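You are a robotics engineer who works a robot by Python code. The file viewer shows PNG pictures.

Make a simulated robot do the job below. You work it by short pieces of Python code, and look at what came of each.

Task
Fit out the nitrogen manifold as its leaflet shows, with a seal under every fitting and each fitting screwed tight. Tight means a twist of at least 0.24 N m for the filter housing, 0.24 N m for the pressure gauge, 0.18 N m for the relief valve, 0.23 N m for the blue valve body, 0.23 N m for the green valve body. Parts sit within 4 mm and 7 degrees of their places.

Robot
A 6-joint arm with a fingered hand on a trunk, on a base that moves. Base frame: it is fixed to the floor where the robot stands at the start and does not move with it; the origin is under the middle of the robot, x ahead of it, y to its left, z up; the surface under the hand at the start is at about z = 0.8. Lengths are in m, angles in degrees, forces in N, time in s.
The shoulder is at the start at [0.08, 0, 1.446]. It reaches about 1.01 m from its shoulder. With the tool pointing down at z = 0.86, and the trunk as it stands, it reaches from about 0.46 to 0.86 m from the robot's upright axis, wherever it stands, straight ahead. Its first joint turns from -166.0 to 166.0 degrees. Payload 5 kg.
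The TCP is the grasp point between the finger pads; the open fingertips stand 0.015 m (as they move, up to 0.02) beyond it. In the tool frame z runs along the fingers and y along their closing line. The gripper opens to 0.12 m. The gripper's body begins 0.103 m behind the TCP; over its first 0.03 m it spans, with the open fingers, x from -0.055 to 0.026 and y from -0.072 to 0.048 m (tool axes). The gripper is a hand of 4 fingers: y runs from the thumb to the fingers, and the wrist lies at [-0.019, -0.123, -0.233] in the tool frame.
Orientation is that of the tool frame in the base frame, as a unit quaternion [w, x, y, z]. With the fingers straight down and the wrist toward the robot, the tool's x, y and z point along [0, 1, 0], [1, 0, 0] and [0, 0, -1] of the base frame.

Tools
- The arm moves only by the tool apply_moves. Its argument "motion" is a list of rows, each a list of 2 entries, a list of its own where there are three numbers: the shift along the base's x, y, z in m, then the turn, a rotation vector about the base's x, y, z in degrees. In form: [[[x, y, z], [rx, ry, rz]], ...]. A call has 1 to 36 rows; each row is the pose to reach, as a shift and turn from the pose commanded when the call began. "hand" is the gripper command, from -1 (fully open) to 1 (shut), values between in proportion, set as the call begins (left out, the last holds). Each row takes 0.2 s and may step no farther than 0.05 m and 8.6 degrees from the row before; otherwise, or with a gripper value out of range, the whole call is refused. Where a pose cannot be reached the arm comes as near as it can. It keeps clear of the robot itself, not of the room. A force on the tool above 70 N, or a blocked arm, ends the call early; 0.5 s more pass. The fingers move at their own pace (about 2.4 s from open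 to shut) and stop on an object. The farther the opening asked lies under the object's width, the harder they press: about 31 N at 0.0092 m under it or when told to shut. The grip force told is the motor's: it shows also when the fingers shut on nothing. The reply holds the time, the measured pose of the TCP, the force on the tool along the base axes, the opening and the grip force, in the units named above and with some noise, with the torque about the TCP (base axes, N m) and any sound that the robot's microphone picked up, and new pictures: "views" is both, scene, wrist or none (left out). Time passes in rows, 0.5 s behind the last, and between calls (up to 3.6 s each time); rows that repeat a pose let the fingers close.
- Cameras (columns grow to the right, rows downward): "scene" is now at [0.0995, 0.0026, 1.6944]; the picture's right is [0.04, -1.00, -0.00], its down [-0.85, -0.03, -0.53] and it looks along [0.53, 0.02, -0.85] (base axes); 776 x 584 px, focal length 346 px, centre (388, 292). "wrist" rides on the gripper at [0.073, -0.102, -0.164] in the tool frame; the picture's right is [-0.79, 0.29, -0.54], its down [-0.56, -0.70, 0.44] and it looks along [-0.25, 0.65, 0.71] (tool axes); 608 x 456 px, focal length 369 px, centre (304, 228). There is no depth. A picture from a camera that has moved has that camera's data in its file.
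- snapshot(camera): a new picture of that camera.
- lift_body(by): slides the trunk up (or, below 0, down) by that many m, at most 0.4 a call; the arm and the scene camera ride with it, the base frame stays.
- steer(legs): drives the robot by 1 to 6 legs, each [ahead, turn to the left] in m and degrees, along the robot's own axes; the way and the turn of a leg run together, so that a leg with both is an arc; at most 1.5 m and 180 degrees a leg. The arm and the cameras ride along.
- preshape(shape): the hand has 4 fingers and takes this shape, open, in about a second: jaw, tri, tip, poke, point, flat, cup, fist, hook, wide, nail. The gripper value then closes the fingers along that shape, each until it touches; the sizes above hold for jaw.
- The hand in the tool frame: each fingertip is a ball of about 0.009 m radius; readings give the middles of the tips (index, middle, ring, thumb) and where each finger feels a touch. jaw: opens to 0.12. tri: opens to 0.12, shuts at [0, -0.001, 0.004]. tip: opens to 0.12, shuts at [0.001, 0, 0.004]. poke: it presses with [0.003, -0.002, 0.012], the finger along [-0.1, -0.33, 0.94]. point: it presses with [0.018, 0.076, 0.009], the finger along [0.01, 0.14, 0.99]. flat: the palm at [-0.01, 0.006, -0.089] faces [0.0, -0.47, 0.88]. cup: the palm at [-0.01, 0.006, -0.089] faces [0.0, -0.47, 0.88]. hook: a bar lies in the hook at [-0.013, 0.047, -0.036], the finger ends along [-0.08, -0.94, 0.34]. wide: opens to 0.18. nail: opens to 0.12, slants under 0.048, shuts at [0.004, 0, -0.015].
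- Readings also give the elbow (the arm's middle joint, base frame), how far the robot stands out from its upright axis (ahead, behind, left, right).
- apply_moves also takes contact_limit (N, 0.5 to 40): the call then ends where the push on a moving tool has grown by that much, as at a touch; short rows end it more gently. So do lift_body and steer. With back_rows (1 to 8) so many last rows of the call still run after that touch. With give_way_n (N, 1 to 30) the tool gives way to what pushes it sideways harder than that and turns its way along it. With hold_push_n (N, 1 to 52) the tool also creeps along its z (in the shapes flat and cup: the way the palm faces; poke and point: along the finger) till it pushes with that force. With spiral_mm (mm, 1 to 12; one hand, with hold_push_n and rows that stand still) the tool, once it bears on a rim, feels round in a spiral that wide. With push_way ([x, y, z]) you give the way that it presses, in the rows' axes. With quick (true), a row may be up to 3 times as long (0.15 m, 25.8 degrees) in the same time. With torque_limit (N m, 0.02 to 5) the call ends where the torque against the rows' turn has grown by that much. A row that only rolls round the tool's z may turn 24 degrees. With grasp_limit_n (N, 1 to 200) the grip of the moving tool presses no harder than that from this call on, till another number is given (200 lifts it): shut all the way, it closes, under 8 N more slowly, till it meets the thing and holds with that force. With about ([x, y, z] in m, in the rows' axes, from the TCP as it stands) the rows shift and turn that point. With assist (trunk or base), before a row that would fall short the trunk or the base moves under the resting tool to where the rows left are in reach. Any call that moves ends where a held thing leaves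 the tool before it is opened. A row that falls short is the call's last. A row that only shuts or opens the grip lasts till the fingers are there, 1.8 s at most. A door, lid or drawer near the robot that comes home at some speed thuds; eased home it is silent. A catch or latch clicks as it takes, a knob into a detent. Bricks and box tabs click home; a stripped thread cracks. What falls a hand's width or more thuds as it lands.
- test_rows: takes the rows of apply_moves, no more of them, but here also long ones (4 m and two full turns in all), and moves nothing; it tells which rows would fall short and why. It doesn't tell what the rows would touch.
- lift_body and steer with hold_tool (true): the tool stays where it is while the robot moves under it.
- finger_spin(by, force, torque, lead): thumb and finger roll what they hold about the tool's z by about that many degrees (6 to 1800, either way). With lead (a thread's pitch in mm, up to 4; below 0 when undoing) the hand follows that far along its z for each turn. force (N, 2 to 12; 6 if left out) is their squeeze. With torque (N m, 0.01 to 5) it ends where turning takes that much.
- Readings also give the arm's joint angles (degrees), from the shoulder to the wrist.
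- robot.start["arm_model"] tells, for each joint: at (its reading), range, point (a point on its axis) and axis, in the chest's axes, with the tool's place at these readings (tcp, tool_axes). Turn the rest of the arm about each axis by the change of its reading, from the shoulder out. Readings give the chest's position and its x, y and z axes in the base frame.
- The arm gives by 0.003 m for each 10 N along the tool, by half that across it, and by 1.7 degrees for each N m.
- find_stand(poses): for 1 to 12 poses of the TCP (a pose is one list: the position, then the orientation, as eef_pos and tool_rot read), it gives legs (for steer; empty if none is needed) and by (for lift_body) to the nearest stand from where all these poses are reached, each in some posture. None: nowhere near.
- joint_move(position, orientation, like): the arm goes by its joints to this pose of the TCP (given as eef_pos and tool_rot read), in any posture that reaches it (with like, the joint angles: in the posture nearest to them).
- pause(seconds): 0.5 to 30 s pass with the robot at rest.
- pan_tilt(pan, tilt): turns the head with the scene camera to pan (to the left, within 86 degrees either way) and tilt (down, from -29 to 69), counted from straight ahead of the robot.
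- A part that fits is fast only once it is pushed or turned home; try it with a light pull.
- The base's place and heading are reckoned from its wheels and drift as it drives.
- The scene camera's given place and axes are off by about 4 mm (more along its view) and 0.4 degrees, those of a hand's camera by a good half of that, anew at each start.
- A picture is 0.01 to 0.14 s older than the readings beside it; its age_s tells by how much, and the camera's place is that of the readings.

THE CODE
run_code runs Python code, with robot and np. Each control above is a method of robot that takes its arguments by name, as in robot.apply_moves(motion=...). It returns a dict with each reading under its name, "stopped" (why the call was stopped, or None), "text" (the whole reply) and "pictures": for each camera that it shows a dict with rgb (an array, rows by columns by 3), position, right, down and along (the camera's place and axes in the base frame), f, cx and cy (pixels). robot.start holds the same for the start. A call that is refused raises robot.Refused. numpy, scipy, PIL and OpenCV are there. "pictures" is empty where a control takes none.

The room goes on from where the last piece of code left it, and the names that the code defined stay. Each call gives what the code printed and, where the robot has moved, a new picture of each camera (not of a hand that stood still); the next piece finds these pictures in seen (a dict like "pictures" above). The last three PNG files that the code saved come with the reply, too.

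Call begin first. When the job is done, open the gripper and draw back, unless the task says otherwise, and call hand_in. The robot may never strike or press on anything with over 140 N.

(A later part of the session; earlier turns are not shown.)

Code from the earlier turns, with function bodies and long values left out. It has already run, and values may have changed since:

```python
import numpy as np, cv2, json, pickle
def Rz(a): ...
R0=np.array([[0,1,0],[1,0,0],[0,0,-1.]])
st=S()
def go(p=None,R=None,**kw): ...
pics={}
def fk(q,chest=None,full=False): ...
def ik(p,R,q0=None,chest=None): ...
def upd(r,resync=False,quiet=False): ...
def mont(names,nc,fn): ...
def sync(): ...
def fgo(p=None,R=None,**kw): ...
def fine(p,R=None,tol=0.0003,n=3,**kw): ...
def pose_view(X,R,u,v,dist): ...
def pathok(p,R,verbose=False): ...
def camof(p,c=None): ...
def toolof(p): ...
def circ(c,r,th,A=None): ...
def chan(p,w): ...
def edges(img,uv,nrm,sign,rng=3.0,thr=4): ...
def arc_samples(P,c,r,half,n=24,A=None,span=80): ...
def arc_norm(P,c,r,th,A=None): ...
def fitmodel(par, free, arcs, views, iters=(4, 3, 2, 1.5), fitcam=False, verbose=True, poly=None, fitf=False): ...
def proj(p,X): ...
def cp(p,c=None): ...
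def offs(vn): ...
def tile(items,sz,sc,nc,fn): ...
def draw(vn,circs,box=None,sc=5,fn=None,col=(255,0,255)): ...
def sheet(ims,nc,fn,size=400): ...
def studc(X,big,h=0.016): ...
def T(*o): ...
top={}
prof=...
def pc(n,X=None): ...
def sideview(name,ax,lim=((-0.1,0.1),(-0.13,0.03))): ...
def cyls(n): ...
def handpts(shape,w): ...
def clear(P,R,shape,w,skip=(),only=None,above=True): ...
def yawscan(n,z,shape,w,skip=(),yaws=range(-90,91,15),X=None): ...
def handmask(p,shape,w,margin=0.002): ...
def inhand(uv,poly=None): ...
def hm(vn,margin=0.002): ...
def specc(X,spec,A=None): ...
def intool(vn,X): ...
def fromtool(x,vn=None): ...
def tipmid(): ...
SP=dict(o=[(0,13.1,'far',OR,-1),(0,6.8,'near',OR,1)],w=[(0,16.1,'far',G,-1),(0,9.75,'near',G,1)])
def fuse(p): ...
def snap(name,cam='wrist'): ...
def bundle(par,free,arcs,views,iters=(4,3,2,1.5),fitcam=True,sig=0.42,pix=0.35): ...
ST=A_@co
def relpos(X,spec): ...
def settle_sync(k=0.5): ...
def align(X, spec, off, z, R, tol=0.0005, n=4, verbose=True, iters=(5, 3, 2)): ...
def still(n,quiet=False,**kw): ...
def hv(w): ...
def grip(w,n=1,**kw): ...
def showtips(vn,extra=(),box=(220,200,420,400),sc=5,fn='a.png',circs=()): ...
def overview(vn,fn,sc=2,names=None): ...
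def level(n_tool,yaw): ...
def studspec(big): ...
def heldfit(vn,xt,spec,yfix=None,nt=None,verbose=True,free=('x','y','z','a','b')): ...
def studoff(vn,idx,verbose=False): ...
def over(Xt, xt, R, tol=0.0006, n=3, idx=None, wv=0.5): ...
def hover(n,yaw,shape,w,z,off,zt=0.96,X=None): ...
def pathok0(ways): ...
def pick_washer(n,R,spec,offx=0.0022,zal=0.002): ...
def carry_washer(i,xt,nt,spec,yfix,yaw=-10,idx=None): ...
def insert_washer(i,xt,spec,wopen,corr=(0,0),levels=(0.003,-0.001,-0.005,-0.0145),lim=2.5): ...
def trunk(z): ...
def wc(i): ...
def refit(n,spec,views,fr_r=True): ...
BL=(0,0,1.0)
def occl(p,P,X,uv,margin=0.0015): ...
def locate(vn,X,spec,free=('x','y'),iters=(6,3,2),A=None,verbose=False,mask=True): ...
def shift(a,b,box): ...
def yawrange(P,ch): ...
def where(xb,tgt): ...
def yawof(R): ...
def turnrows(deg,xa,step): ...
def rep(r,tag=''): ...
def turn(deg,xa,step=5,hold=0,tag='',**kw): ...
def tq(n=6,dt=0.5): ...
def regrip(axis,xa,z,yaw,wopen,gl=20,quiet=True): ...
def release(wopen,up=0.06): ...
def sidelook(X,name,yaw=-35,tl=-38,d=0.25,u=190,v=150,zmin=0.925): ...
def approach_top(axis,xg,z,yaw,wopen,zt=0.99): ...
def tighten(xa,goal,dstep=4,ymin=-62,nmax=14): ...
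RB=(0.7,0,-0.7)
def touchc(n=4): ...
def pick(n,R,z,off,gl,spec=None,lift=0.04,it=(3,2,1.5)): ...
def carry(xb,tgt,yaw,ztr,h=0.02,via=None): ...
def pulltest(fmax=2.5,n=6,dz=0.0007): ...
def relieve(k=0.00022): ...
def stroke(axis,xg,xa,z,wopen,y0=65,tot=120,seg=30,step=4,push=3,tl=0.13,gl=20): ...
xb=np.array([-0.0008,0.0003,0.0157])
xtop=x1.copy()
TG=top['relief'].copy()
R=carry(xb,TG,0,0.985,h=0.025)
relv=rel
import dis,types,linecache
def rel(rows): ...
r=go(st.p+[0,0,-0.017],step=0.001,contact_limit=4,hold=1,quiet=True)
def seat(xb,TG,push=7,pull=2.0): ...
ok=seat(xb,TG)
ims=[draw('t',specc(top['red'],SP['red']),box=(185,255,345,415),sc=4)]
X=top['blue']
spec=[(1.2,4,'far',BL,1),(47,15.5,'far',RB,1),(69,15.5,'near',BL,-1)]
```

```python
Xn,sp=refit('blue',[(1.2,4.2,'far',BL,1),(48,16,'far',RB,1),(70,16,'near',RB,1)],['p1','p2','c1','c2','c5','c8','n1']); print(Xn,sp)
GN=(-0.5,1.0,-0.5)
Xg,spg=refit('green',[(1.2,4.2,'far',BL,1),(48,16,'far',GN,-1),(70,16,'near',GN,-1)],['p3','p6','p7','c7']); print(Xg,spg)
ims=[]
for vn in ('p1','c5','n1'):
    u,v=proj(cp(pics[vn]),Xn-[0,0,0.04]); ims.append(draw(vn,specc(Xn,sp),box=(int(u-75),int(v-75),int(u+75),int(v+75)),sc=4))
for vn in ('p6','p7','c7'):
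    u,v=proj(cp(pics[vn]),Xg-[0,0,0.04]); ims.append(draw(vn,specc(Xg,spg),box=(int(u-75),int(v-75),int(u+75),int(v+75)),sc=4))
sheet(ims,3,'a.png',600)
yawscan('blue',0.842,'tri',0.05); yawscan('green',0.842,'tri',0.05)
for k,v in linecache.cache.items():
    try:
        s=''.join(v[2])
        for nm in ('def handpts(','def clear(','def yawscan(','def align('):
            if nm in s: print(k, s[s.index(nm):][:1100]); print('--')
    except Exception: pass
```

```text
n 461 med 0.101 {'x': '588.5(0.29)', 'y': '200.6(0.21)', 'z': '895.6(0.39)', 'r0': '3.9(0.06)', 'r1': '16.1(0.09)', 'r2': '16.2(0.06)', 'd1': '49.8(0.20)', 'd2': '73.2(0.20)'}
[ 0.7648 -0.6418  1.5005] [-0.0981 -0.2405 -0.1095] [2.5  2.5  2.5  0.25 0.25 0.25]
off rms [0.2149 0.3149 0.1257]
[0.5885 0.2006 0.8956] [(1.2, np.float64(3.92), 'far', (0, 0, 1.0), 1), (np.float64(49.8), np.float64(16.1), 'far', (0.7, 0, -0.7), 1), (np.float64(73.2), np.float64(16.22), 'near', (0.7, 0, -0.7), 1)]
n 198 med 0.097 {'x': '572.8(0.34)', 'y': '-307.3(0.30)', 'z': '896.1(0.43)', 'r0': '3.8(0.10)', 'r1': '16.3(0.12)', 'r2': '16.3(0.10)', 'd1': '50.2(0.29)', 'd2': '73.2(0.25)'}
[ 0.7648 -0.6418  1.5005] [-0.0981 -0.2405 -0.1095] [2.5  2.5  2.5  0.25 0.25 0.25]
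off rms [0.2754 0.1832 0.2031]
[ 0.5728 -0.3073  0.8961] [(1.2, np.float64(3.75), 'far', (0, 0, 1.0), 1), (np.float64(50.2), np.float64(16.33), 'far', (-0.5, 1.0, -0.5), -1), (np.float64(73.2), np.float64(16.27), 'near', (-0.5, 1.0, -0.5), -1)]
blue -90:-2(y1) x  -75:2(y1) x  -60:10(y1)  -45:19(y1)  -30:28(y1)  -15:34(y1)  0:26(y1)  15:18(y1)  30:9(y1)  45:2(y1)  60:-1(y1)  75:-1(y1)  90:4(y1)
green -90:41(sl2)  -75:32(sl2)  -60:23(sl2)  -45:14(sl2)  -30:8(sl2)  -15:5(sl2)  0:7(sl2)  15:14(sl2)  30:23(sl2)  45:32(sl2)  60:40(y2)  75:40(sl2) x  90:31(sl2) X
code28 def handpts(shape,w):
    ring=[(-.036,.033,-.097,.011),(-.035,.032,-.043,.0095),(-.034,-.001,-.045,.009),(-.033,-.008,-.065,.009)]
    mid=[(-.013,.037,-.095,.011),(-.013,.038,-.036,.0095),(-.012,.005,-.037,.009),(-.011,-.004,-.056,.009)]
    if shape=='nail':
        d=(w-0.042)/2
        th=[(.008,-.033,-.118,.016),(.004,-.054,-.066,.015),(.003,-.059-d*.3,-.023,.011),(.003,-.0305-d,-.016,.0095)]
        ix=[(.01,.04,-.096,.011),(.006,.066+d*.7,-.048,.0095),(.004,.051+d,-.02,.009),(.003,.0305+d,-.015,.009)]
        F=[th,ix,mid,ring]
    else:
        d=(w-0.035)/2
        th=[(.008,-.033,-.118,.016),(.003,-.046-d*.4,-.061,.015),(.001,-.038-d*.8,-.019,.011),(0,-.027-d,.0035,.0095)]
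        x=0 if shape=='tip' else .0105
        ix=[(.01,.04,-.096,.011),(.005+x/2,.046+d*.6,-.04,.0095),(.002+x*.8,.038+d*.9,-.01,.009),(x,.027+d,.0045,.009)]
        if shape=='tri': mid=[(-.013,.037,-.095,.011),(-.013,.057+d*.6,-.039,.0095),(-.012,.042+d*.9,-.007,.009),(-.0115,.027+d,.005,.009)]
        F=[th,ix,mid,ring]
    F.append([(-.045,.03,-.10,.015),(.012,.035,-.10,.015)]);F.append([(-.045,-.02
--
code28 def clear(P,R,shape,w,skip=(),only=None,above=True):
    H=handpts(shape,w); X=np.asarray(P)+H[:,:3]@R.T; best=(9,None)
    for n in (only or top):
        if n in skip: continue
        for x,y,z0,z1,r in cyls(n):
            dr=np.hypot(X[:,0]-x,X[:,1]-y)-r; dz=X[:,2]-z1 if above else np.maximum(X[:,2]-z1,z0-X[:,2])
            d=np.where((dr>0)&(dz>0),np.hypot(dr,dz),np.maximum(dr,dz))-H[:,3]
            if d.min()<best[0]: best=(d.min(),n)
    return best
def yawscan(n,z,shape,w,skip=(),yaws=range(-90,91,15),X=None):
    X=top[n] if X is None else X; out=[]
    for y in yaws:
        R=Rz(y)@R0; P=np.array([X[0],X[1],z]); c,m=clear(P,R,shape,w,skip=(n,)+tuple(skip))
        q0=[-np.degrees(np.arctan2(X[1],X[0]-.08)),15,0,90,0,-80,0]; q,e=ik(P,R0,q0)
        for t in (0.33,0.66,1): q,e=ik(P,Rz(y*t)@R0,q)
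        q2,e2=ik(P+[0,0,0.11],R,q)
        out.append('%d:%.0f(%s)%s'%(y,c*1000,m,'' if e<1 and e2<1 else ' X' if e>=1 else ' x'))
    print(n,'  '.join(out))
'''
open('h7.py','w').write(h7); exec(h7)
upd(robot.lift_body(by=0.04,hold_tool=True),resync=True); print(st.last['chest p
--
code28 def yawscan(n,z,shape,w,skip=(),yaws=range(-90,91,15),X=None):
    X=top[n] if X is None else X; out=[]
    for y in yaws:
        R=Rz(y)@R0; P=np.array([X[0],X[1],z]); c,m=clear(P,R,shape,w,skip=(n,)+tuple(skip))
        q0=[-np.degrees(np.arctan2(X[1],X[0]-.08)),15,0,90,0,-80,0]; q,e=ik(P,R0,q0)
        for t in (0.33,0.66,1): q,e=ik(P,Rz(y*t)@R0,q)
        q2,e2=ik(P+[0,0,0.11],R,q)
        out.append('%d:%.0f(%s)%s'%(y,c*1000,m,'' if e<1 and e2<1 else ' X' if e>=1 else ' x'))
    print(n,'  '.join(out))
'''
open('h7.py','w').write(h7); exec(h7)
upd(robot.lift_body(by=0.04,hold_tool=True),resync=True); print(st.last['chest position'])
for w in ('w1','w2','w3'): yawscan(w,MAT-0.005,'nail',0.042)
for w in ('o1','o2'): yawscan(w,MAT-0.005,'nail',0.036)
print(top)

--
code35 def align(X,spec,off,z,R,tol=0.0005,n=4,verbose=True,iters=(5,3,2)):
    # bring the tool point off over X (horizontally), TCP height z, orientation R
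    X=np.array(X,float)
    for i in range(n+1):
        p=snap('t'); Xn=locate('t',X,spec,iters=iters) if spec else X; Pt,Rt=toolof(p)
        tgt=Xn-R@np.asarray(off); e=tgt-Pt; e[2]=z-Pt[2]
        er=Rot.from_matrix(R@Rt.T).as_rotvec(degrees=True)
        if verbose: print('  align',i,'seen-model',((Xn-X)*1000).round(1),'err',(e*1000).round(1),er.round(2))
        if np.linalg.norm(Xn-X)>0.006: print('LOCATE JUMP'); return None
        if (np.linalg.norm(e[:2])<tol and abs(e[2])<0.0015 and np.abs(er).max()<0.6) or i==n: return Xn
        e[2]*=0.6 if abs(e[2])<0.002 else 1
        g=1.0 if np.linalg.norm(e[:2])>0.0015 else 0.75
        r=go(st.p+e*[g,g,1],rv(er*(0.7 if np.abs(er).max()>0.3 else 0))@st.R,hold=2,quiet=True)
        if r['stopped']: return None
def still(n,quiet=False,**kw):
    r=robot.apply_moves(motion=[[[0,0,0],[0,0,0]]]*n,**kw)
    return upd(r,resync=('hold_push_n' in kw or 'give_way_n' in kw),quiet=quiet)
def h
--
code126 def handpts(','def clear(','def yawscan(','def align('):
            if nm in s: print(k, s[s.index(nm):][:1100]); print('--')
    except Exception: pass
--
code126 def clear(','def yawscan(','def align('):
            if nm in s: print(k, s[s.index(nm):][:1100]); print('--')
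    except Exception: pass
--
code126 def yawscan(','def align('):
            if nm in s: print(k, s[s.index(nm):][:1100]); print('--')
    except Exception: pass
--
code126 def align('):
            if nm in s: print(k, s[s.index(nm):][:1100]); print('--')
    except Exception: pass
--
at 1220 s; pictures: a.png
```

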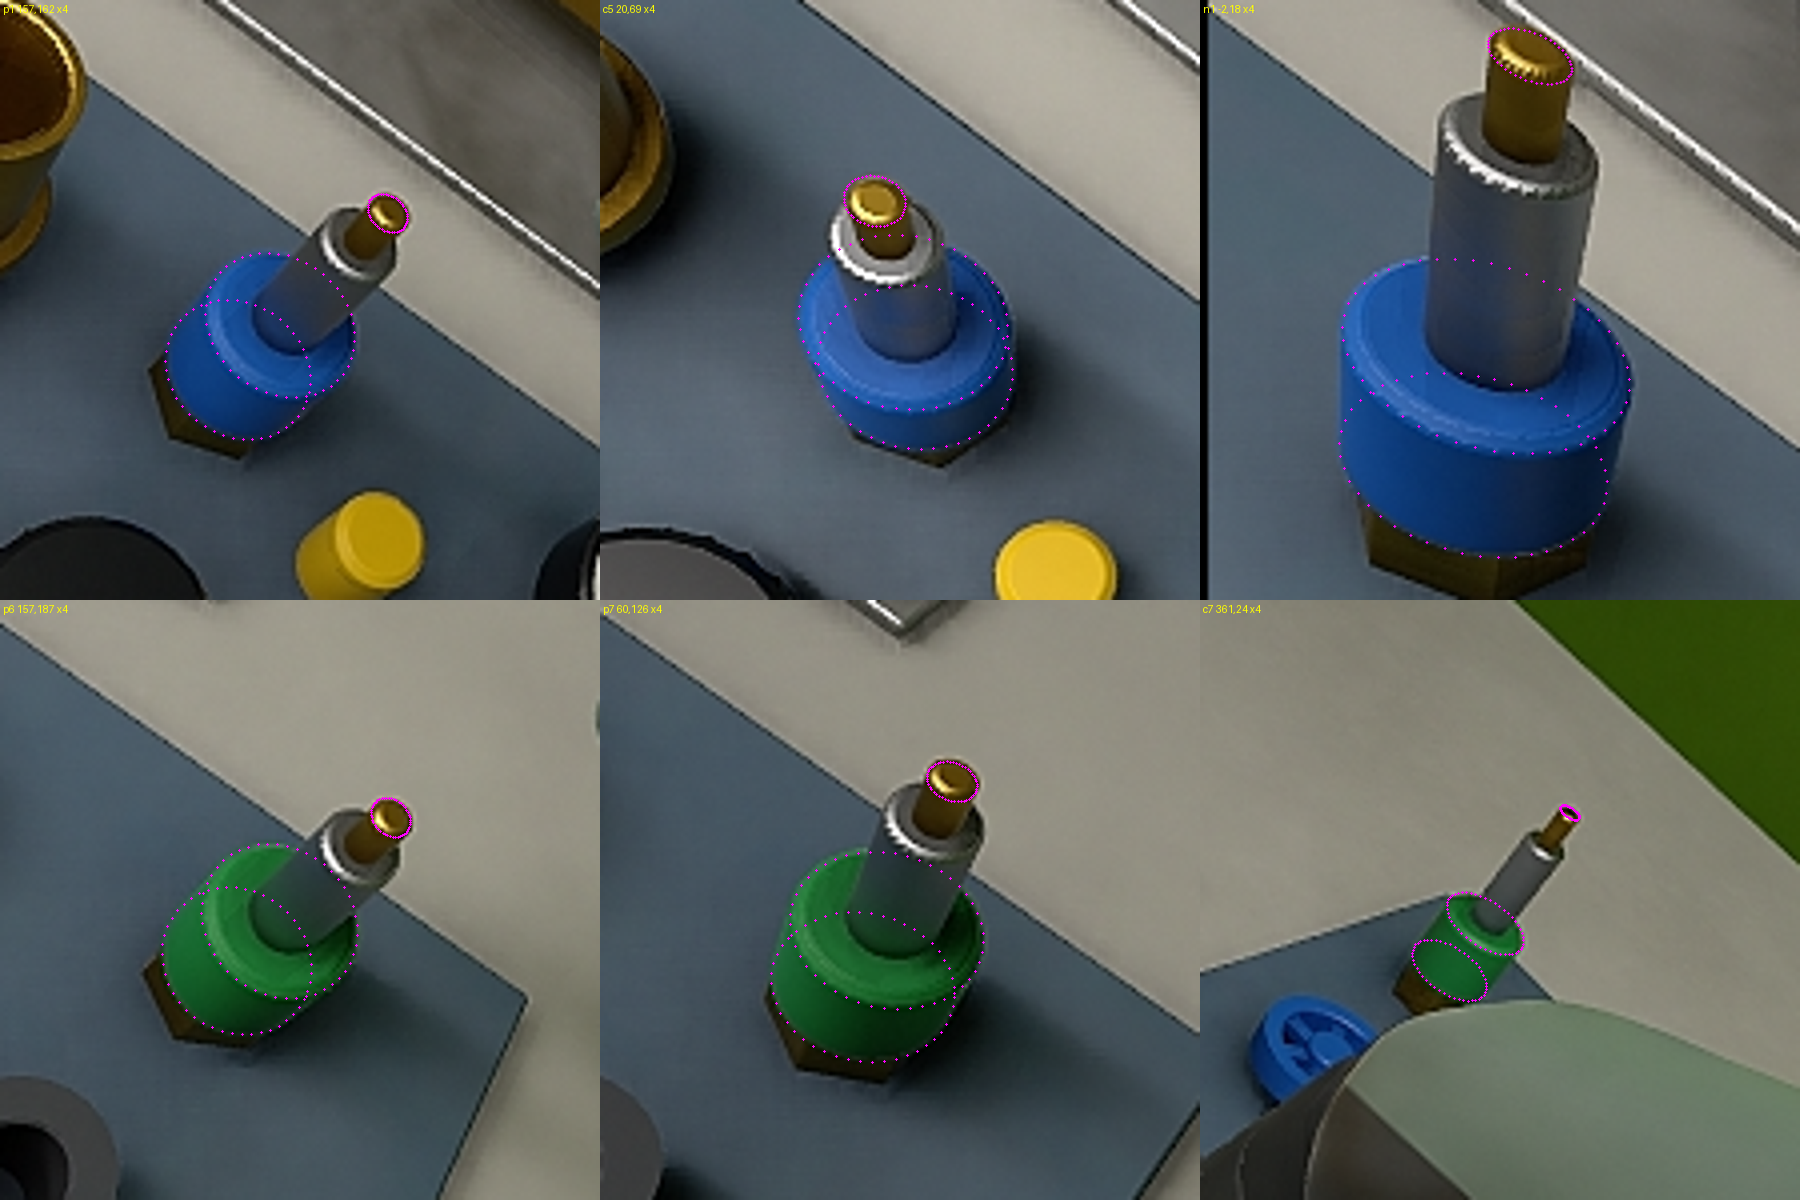

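```python
top['blue']=np.array([Xn[0],Xn[1],0.8957]); top['green']=np.array([Xg[0],Xg[1],0.8957])
SP['blue']=[(49.9,16.15,'far',RB,1),(73.2,16.2,'near',RB,1)]; SP['green']=[(49.9,16.25,'far',GN,-1),(73.0,16.25,'near',GN,-1)]
for n in ('blue','green'): prof[n]=[(0,2.7),(1.3,4),(13,4),(13,7.5),(48,7.5),(49.5,16.2),(73,16.2),(88,17)]
R=hover('blue',-15,'tri',0.05,0.925,[0,-0.0005,0],zt=0.985)
Xa=align(top['blue'],SP['blue'],[0,-0.0005,0],0.925,R,tol=0.0012,n=2,iters=(3,2,1.5))
r=go(st.p+[0,0,-0.055],step=0.005,hold=2,contact_limit=3,quiet=True); rep(r,'down')
```

```text
t=1223.9 p [0.5896 0.2007 0.9209] dR [ -0.2   0.2 -15.1] F [0.6, 0.3, -0.4] T [0.02, 0.0, 0.0] open 0.0506 ff 0.1 stop: None
   | mean force: [0.21, -0.32, -0.35]
   | joints allow a turn about the tool's z of: [50.0, -140.0]
  align 0 seen-model [-0.4 -0.3  0. ] err [-0.5  0.5  4.2] [ 0.11 -0.29  0.22]
  align 1 seen-model [-0.1  0.   0. ] err [ 0.4  0.3 -0.6] [ 0.13 -0.11  0.26]
down t1227.4 p [586.9 199.1 869.3] yaw -15.1 tilt [-0.2 -0.1] F [-0.35, 0.29, 0.12] T [0.03, 0.01, 0.02] op 0.0506 ff 0.1
at 1227 s; pictures: scene, wrist, a.png
```

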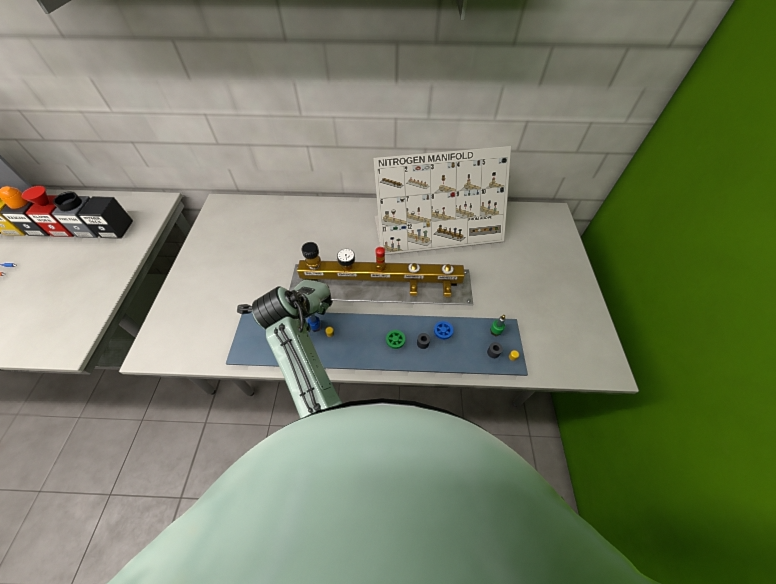

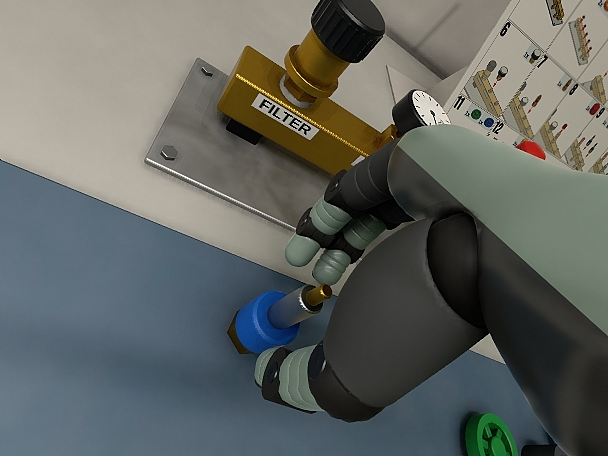

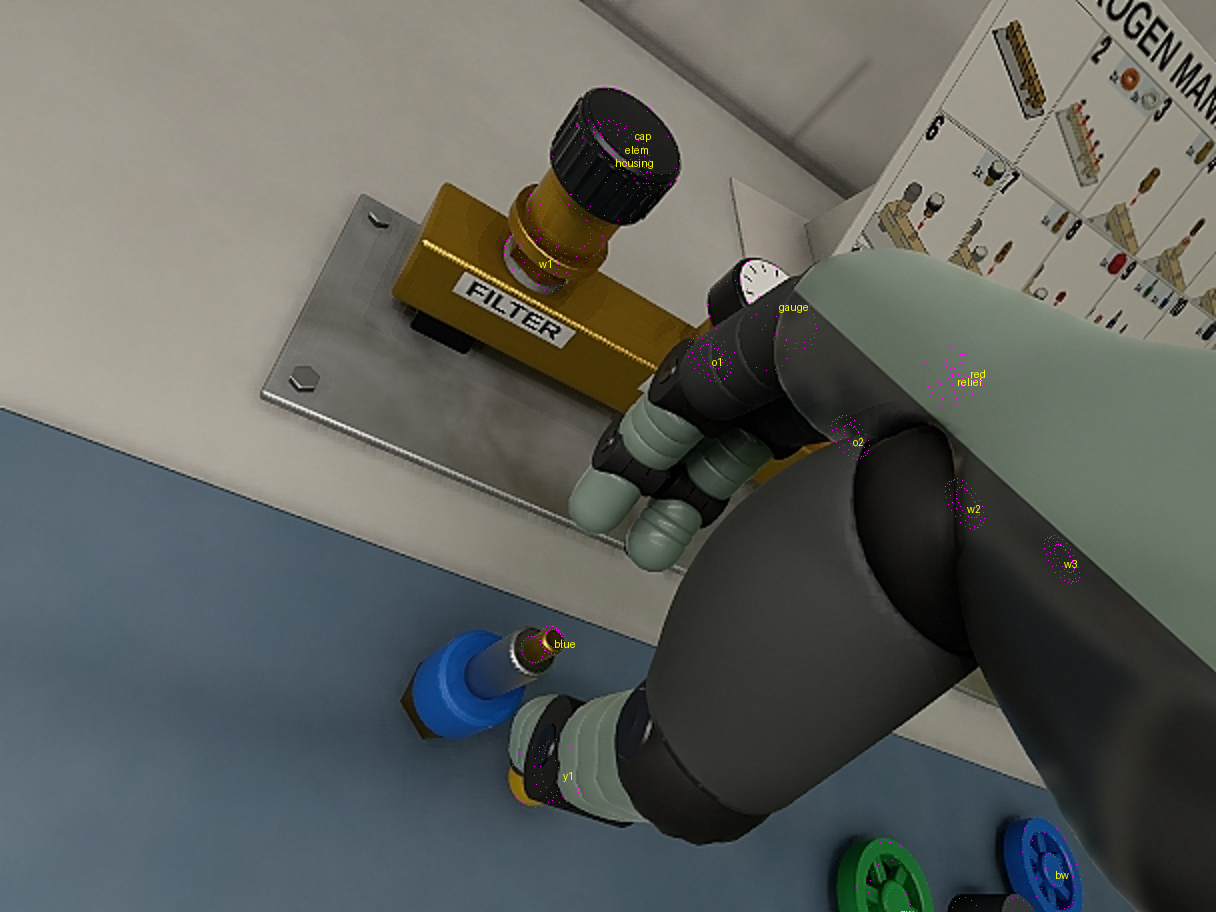

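```python
x1=pick('blue',R,0.8425,np.array([0,-0.0005,0]),15,lift=0.05); print(x1, st.p)
```

```text
align 0 seen-model [-1.1  0.1  0. ] err [0.7 1.2 4.7] [ 0.11 -0.25  0.19]
  align 1 seen-model [-0.3 -1.   0. ] err [ 0.3  0.7 -2.1] [ 0.09 -0.13  0.23]
  align 2 seen-model [-0.3 -0.2  0. ] err [ 0.5 -0.5  0.1] [ 0.07 -0.17  0.13]
  align 0 seen-model [-0.3 -0.4  0. ] err [-0.4 -1.2  2.9] [ 0.07 -0.2   0.07]
  align 1 seen-model [-0.8 -0.5  0. ] err [ 0.6 -1.3  0.3] [ 0.19 -0.13  0.23]
  align 2 seen-model [-0.3 -0.5  0. ] err [0.4 0.7 0.3] [ 0.1  -0.24  0.15]
  align 3 seen-model [-0.3 -0.6  0. ] err [0.5 0.6 0.3] [ 0.11 -0.24  0.14]
grip t1235.6 p [588.1 199.9 841.7] yaw -15.1 tilt [-0.1 -0.1] F [-0.06, 0.07, 0.21] T [-0.01, -0.03, 0.02] op 0.0265 ff 13.6
lift t1237.6 p [589.7 198.4 894.4] yaw -15.1 tilt [-0.3 -0. ] F [0.47, -0.2, -1.99] T [-0.01, 0.01, -0.01] op 0.025 ff 14.6
g0 top in tool [  0.7  -0.1 -53.5]
g top in tool [  0.4   0.5 -53.5]
t top in tool [  0.6   0.1 -53.5]
touch centre [-0.5 -0. ] r 16.1 z [4.3 4.  2.9] F [0.23, -0.01, -2.02]
[ 0.0006  0.0001 -0.0535] [0.5897 0.2009 0.8973]
at 1240 s; pictures: scene, wrist, b.png
```

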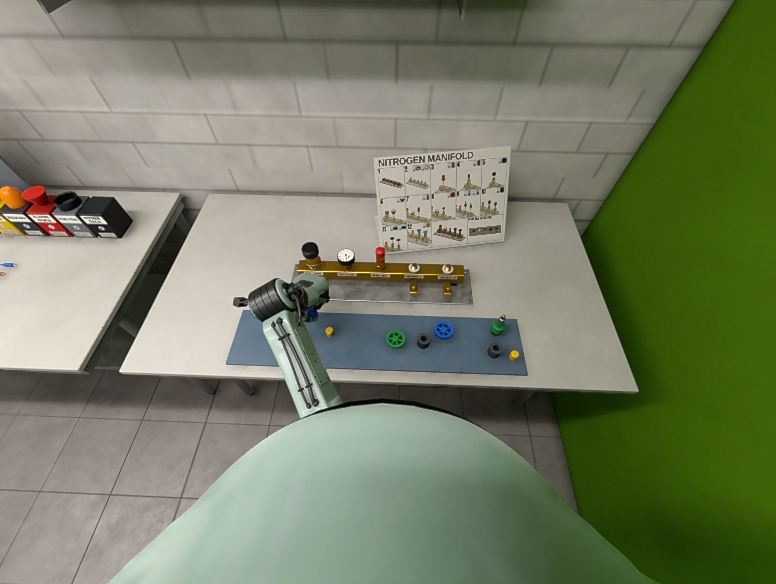

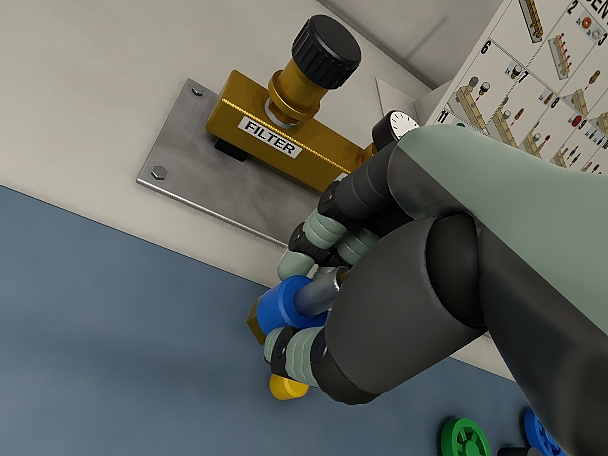

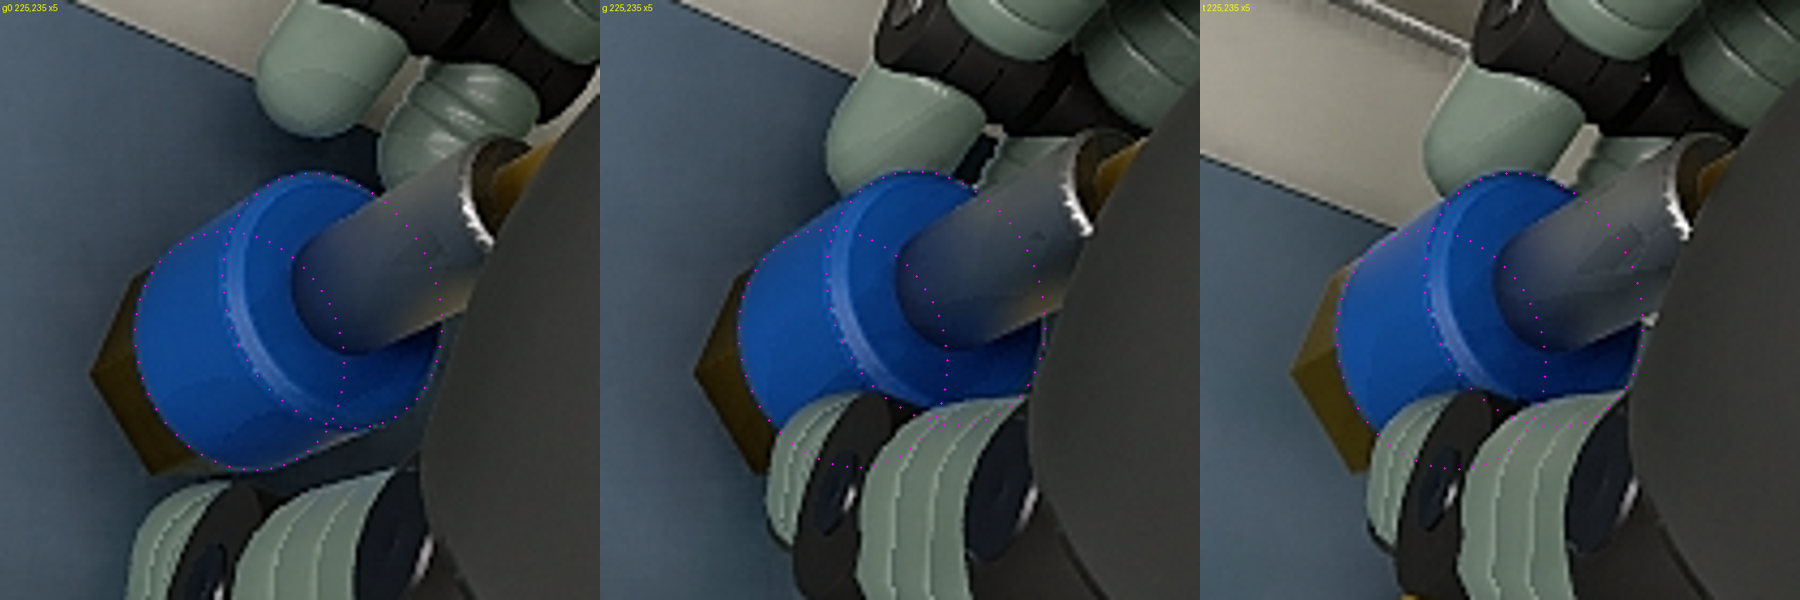

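```python
xa=np.array([0.0,0.0,0]); xb=np.array([0.0001,0.0,0.0346])
for yaw in range(-90,76,15):
    Rr=Rz(yaw)@R0; c=clear(np.array([ST[3][0],ST[3][1],0.901]),Rr,'tri',0.05,only=['red','relief','gauge'],above=False); print(yaw, round(c[0]*1000),c[1],end='; ')
R=carry(xb,ST[3],50,0.99,h=0.03)
trunk(1.36)
e=over(ST[3]+[0,0,0.028],xb,R,n=2); overview('t','a.png')
```

```text
-90 26 red; -75 29 red; -60 36 red; -45 47 red; -30 59 red; -15 71 red; 0 71 relief; 15 62 relief; 30 51 red; 45 39 red; 60 29 red; 75 25 red;   over 0 vis [0. 0. 0.] err [0.4 0.9 0.5] [0.37 0.06 0.08]
  over 1 vis [0. 0. 0.] err [-0.5 -0.1  1.1] [0.43 0.08 0.07]
at 1248 s; pictures: scene, wrist, a.png
```

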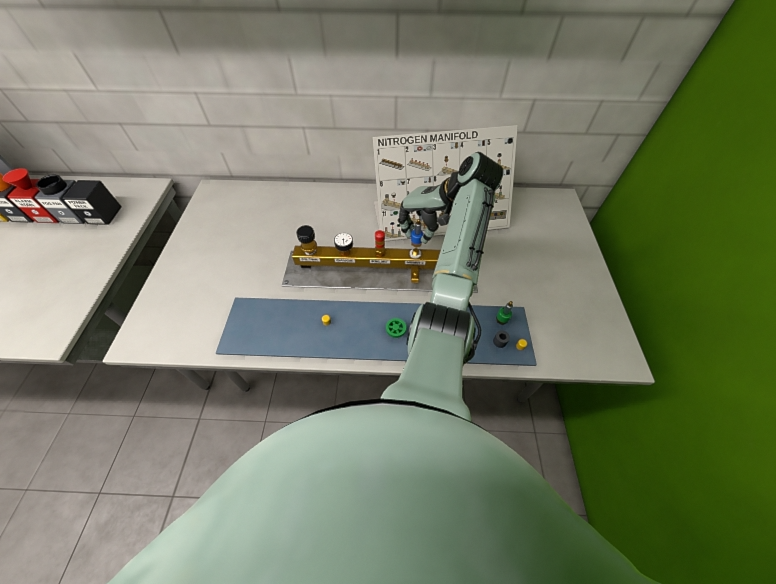

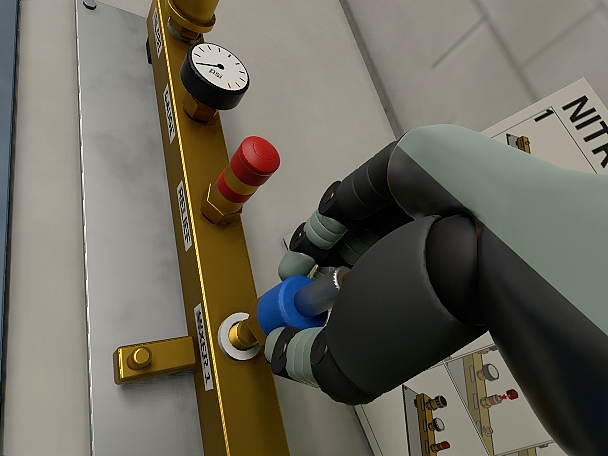

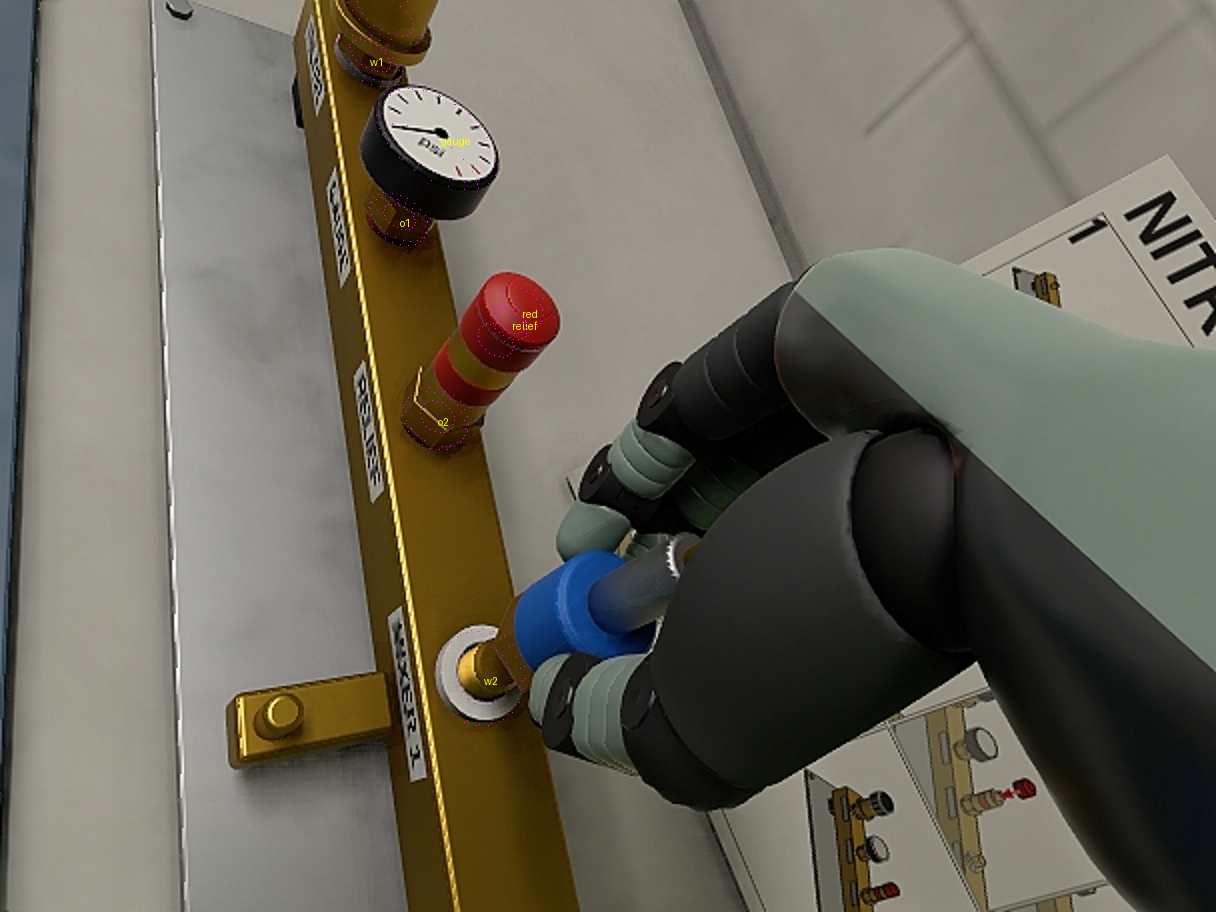

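```python
pics['n2']=pics['t']
go(st.p+[0,0,-0.023],step=0.006,hold=2,quiet=True)
e=over(ST[3]+[0,0,0.004],xb,R,n=3)
r=go(st.p+[0,0,-0.018],step=0.001,contact_limit=4,hold=1,quiet=True); rep(r,'down'); where(xb,ST[3])
relieve(); e=where(xb,ST[3])
if e[2]<-5:
    r=still(6,quiet=True,hold_push_n=4); rep(r,'push'); where(xb,ST[3])
```

```text
over 0 vis [0. 0. 0.] err [ 0.8 -1.6  0.7] [0.48 0.01 0.06]
  over 1 vis [0. 0. 0.] err [-1.4  1.1  0.5] [-0.05  0.18  0.15]
  over 2 vis [0. 0. 0.] err [-0.6  0.1 -0.6] [-0.04  0.18  0.14]
  over 3 vis [0. 0. 0.] err [ 0.3 -0.4 -0.5] [-0.09  0.21  0.07]
t=1255.1 p [ 0.7574 -0.0836  0.9046] dR [-0.1 -0.3 50. ] F [-0.5, 1.0, -1.4] T [0.02, -0.03, -0.01] open 0.0255 ff 15.5 stop: stopped in row 15: the force on the tool changed by as much as was asked; the commanded pose now lies on the row's line, as far along as the tool got
   | touch: [[0.0077, 0.0152, 0.0033], [-0.0092, 0.0137, 0.0034], -, [-0.0002, -0.0149, 0.0036]]
   | joints allow a turn about the tool's z of: [160.0, -30.0]
   | stopped in row 15: the force on the tool changed by as much as was asked; the commanded pose now lies on the row's line, as far along as the tool got
down t1255.1 p [757.4 -83.6 904.6] yaw 50.0 tilt [0.3 0. ] F [-0.5, 1.0, -1.4] T [0.02, -0.03, -0.01] op 0.0255 ff 15.5 stopped in row 15: the force on the tool changed by as much as was asked; the commanded pose now lies on the row's line, as far along as the tool got
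bottom-stud top mm [-0.9 -0.3 -8.6] yaw 49.9
bottom-stud top mm [-0.9 -0.3 -8.6] yaw 49.9
push t1257.4 p [757.3 -83.7 904.3] yaw 49.9 tilt [0.3 0. ] F [0.24, 1.18, 1.91] T [-0.02, -0.04, 0.04] op 0.0255 ff 15.0
bottom-stud top mm [-1.  -0.4 -8.9] yaw 49.9
at 1257 s; pictures: scene, wrist
```

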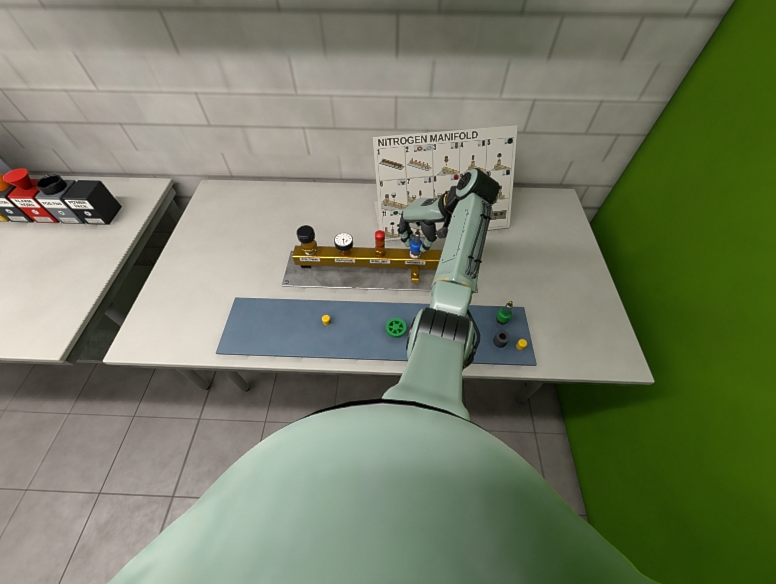

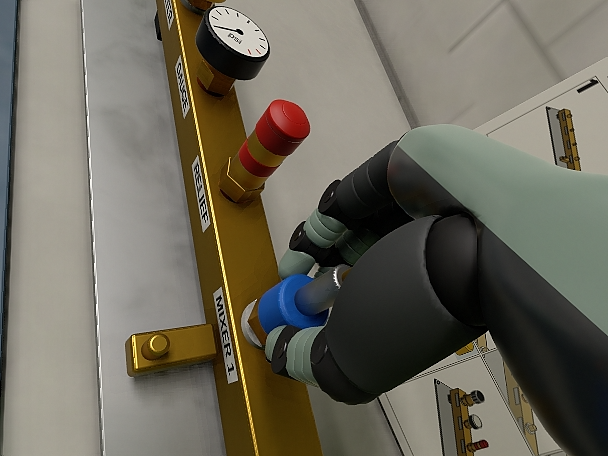

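```python
xa=np.array([-0.0003,0.0,0])
for k in range(4):
    r=turn(-30,xa,step=4,hold_push_n=4,torque_limit=0.13,tag='turn')
    if r['stopped']: break
where(xb,ST[3])
print(pulltest(2.0+2.2,n=8)); where(xb,ST[3]); touchc()
```

```text
turn t1259.5 p [757.3 -84.  903.2] yaw 20.2 tilt [0.3 0.2] F [0.4, 3.7, 2.6] T [0.0, 0.02, 0.01] op 0.0261 ff 14.8
turn t1261.5 p [757.2 -84.2 903.3] yaw -9.7 tilt [0.2 0.1] F [0.2, 2.3, 0.6] T [-0.04, 0.0, 0.03] op 0.0258 ff 14.9
turn t1263.4 p [757.1 -84.2 903. ] yaw -39.9 tilt [0.3 0.1] F [-0.3, 3.5, 2.4] T [0.0, 0.01, 0.02] op 0.0258 ff 14.8
turn t1265.5 p [757.1 -84.1 902.9] yaw -70.0 tilt [0.1 0.1] F [-0.3, 3.1, 2.0] T [0.04, -0.01, 0.05] op 0.0256 ff 15.0
bottom-stud top mm [-0.6 -0.4 -9.5] yaw -70.0
pull t1266.5 p [757.3 -84.  903. ] yaw -70.0 tilt [0.1 0.1] F [0.27, 2.73, 0.95] T [0.0, 0.02, 0.03] op 0.026 ff 14.8
pull t1267.4 p [757.3 -84.  903.1] yaw -70.0 tilt [-0.   0.1] F [0.37, 2.91, -0.31] T [0.03, 0.04, -0.01] op 0.026 ff 15.3
pull t1268.3 p [757.2 -83.8 903.3] yaw -69.9 tilt [-0.   0.1] F [0.08, 1.65, -2.43] T [-0.03, 0.03, -0.03] op 0.026 ff 15.2
pull t1269.2 p [757.3 -84.  903.3] yaw -69.9 tilt [-0.   0.1] F [-1.23, 2.2, -4.56] T [-0.02, 0.01, -0.04] op 0.026 ff 14.9
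True
bottom-stud top mm [-0.5 -0.2 -9. ] yaw -69.9
touch centre [-0.1 -0.8] r 16.5 z [4.  3.6 2.9] F [-0.7, 2.53, -4.78]
at 1271 s; pictures: scene, wrist
```

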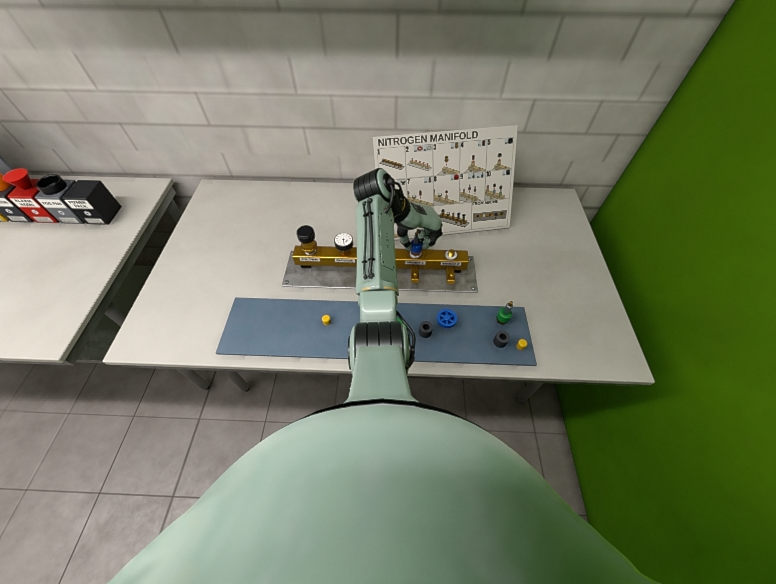

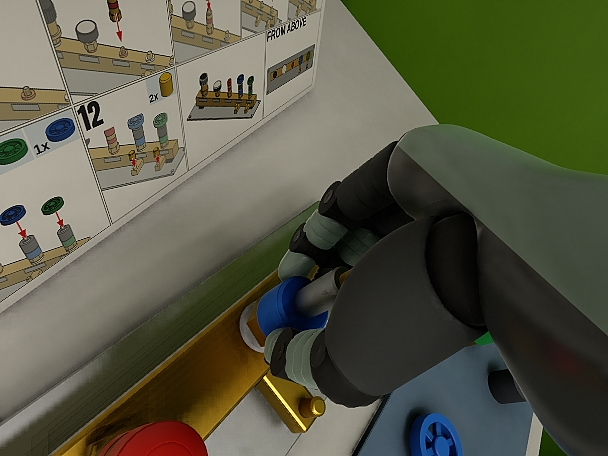

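```python
xg=np.array([-0.0001,-0.0003,0]); xa=np.array([-0.0002,-0.0002,0]); AX=ST[3]+[-0.0004,0.0001,0]
for k in range(9):
    hit=stroke(AX,xg,xa,0.9035-0.0004*k,0.05,y0=50,tot=120,gl=22)
    if hit: break
print(k,hit)
```

```text
turn t1288.0 p [757.9 -83.6 901.2] yaw -70.0 tilt [-0.1 -0. ] F [-0.6, 2.1, 1.3] T [-0.04, -0.03, 0.01] op 0.0239 ff 22.0 [0.07, 0.02, 0.03, 0.01]
turn t1306.0 p [756.4 -83.8 903.7] yaw -69.7 tilt [ 0.3 -0.4] F [-3.2, -1.1, 3.2] T [0.01, 0.0, 0.05] op 0.0211 ff 22.3 [0.0, 0.01, 0.03, 0.05]
turn t1322.8 p [757.8 -83.  901.5] yaw -69.9 tilt [0.2 0.2] F [1.0, -2.2, 2.0] T [-0.03, -0.02, 0.01] op 0.0214 ff 21.9 [0.03, 0.03, 0.05, 0.01]
turn t1339.2 p [758.3 -83.1 901.7] yaw -70.0 tilt [-0.   0.1] F [0.0, 3.5, 2.3] T [0.01, 0.01, 0.05] op 0.0234 ff 22.0 [0.02, 0.04, 0.02, 0.05]
turn t1357.1 p [758.  -84.1 899. ] yaw -69.7 tilt [ 0.2 -0.2] F [-3.0, -2.5, 3.3] T [0.01, 0.03, 0.03] op 0.0221 ff 22.9 [0.03, 0.03, 0.03, 0.03]
turn t1374.3 p [757.4 -83.5 899.7] yaw -70.4 tilt [0. 0.] F [-2.7, -0.9, 3.7] T [0.01, 0.03, 0.03] op 0.0232 ff 22.0 [0.02, 0.03, 0.04, 0.03]
turn t1392.6 p [757.5 -82.8 899.6] yaw -69.6 tilt [ 0.2 -0.2] F [-3.4, -0.7, 3.1] T [-0.02, -0.01, 0.04] op 0.0218 ff 22.0 [0.05, 0.04, -0.01, 0.04]
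grip t1401.5 p [757.4 -83.8 900.6] yaw 49.8 tilt [ 0.1 -0. ] F [-0.05, 0.02, -0.02] T [0.05, -0.01, -0.01] op 0.022 ff 22.0
    [[0.0094, 0.0122, 0.005], [-0.0081, 0.0135, 0.0053], None, [0.0005, -0.0166, 0.0024]]
turn t1403.5 p [756.9 -83.  899. ] yaw 20.0 tilt [ 0.3 -0. ] F [-1.2, 0.7, 2.6] T [0.0, 0.03, 0.03] op 0.022 ff 21.3
turn t1405.5 p [757.  -83.2 898.8] yaw -10.3 tilt [0.  0.2] F [0.1, -1.8, 3.5] T [-0.03, -0.01, 0.07] op 0.0221 ff 22.1
turn t1407.5 p [757.1 -83.2 898.7] yaw -39.9 tilt [ 0.2 -0.1] F [0.8, -0.3, 2.8] T [0.01, 0.04, 0.19] op 0.022 ff 21.9
  mean T [0.018 0.    0.17 ] Tz [0.15 0.18 0.17 0.18] F [ 0.  -0.2  3.3] [0.03, 0.07, 0.19]
7 True
at 1410 s; pictures: scene, wrist
```

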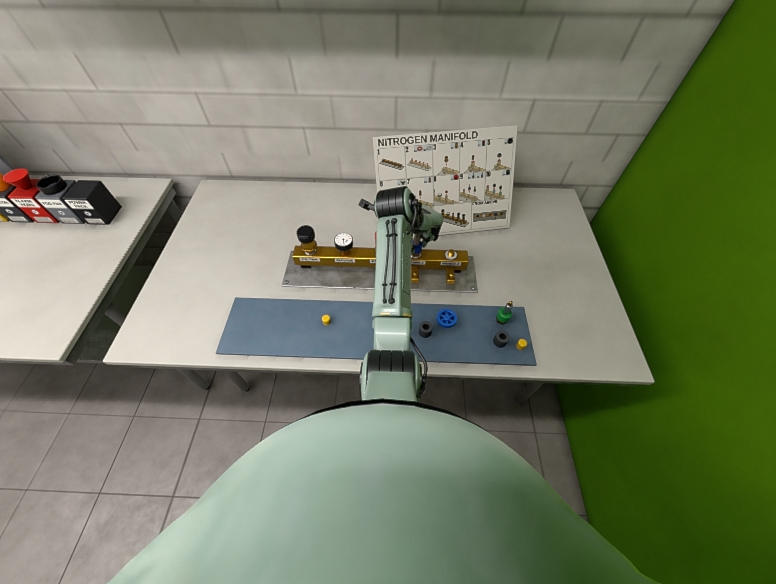

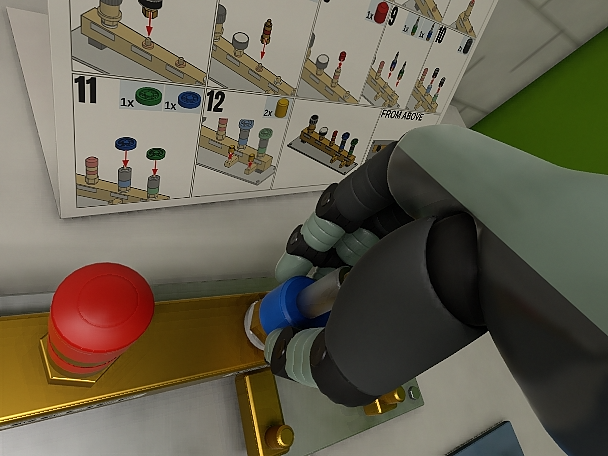

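```python
ok=tighten(xa,0.31,dstep=4,ymin=-80); print(ok, yawof(st.R)); T_=tq(6)
```

```text
tight t1410.6 p [757.1 -83.5 898.6] yaw -43.9 tilt [-0.3 -0.1] F [-0.8, -0.6, 3.4] T [0.03, -0.03, 0.21] op 0.0221 ff 21.8
  mean T [0.002 0.    0.196] Tz [0.19 0.19 0.19 0.21 0.2 ] F [-0.7 -1.2  3.6]
tight t1414.3 p [757.8 -83.1 898.1] yaw -47.9 tilt [ 0.1 -0.1] F [-1.2, -0.5, 3.7] T [0.01, -0.01, 0.26] op 0.0221 ff 22.1
  mean T [ 0.018 -0.006  0.218] Tz [0.24 0.21 0.19 0.23 0.22] F [-1.  -0.4  4. ]
tight t1417.9 p [757.5 -83.  898.1] yaw -51.7 tilt [0. 0.] F [3.0, -2.9, 2.5] T [-0.02, -0.07, 0.25] op 0.0221 ff 22.0
  mean T [-0.006 -0.014  0.262] Tz [0.28 0.27 0.25 0.25 0.26] F [ 2.8 -2.7  2.3]
tight t1421.5 p [757.6 -83.  898.1] yaw -55.8 tilt [-0.1 -0.1] F [-0.7, -2.7, 2.6] T [-0.07, 0.03, 0.25] op 0.0221 ff 22.3
  mean T [ 0.006 -0.016  0.272] Tz [0.27 0.26 0.28 0.27 0.28] F [ 0.  -3.3  2.1]
tight t1425.1 p [757.6 -83.  898. ] yaw -59.6 tilt [-0.1 -0. ] F [-0.2, -2.1, 4.6] T [0.0, -0.02, 0.34] op 0.0221 ff 22.2
  mean T [ 0.006 -0.004  0.316] Tz [0.29 0.31 0.32 0.32 0.34] F [-0.3 -2.4  4.4]
True -59.620454640184306
  mean T [-0.017 -0.017  0.287] Tz [0.32 0.31 0.34 0.24 0.25 0.26] F [-1.4 -2.2  4.5]
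at 1431 s; pictures: scene, wrist
```

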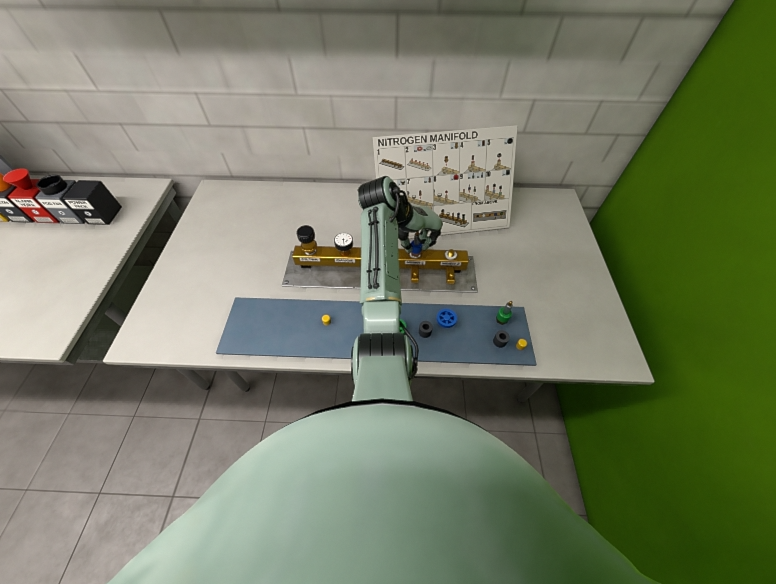

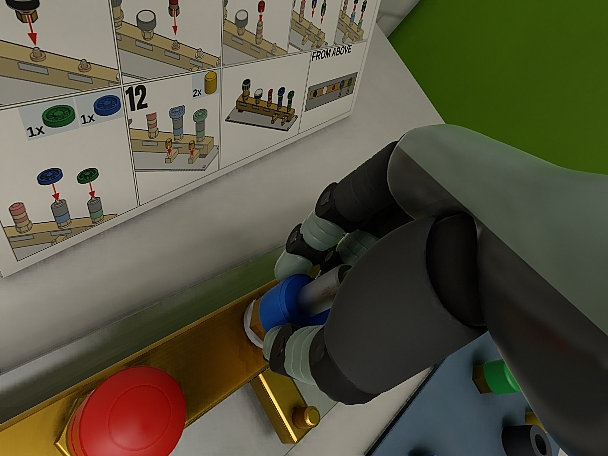

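```python
r=turn(-3,xa,step=1.0,hold=1,tag='tight'); T_=tq(6)
release(0.05,up=0.085); T0=tq(3); snap('b0')
blue_mat=top['blue'].copy(); top['blue']=np.array([ST[3][0],ST[3][1],0.9543])
print(st.p, locate('b0',top['blue'],SP['blue'],iters=(3,2,1.5)))
trunk(1.43)
R=hover('green',-60,'tri',0.05,0.925,[0,-0.0005,0],zt=0.99)
Xa=align(top['green'],SP['green'],[0,-0.0005,0],0.925,R,tol=0.0012,n=2,iters=(3,2,1.5))
```

```text
tight t1431.7 p [756.1 -81.5 898.8] yaw -62.7 tilt [-0.   0.1] F [-0.7, -1.9, 3.6] T [-0.03, -0.09, 0.33] op 0.0211 ff 22.4
  mean T [-0.027 -0.008  0.248] Tz [0.26 0.25 0.26 0.24 0.25 0.23] F [-1.8 -2.1  3.6]
  mean T [-0.017  0.007 -0.01 ] Tz [-0.06  0.01  0.02] F [ 0.1 -0.  -0.1]
[ 0.7574 -0.0838  0.9848] [ 0.7581 -0.0845  0.9543]
t=1447.5 p [ 0.5732 -0.3087  0.9243] dR [ -0.1   0.1 -60. ] F [-0.6, 0.5, -0.6] T [0.0, 0.01, -0.01] open 0.0495 ff 0.1 stop: None
   | mean force: [0.16, 0.1, -0.27]
   | joints allow a turn about the tool's z of: [70.0, -170.0]
  align 0 seen-model [-1.3 -0.4  0. ] err [-1.3  0.   1.1] [-0.14 -0.04  0.13]
  align 1 seen-model [-0.4  0.6  0. ] err [-0.3 -0.6  1.1] [-0.07 -0.09  0.11]
at 1448 s; pictures: scene, wrist, a.png
```

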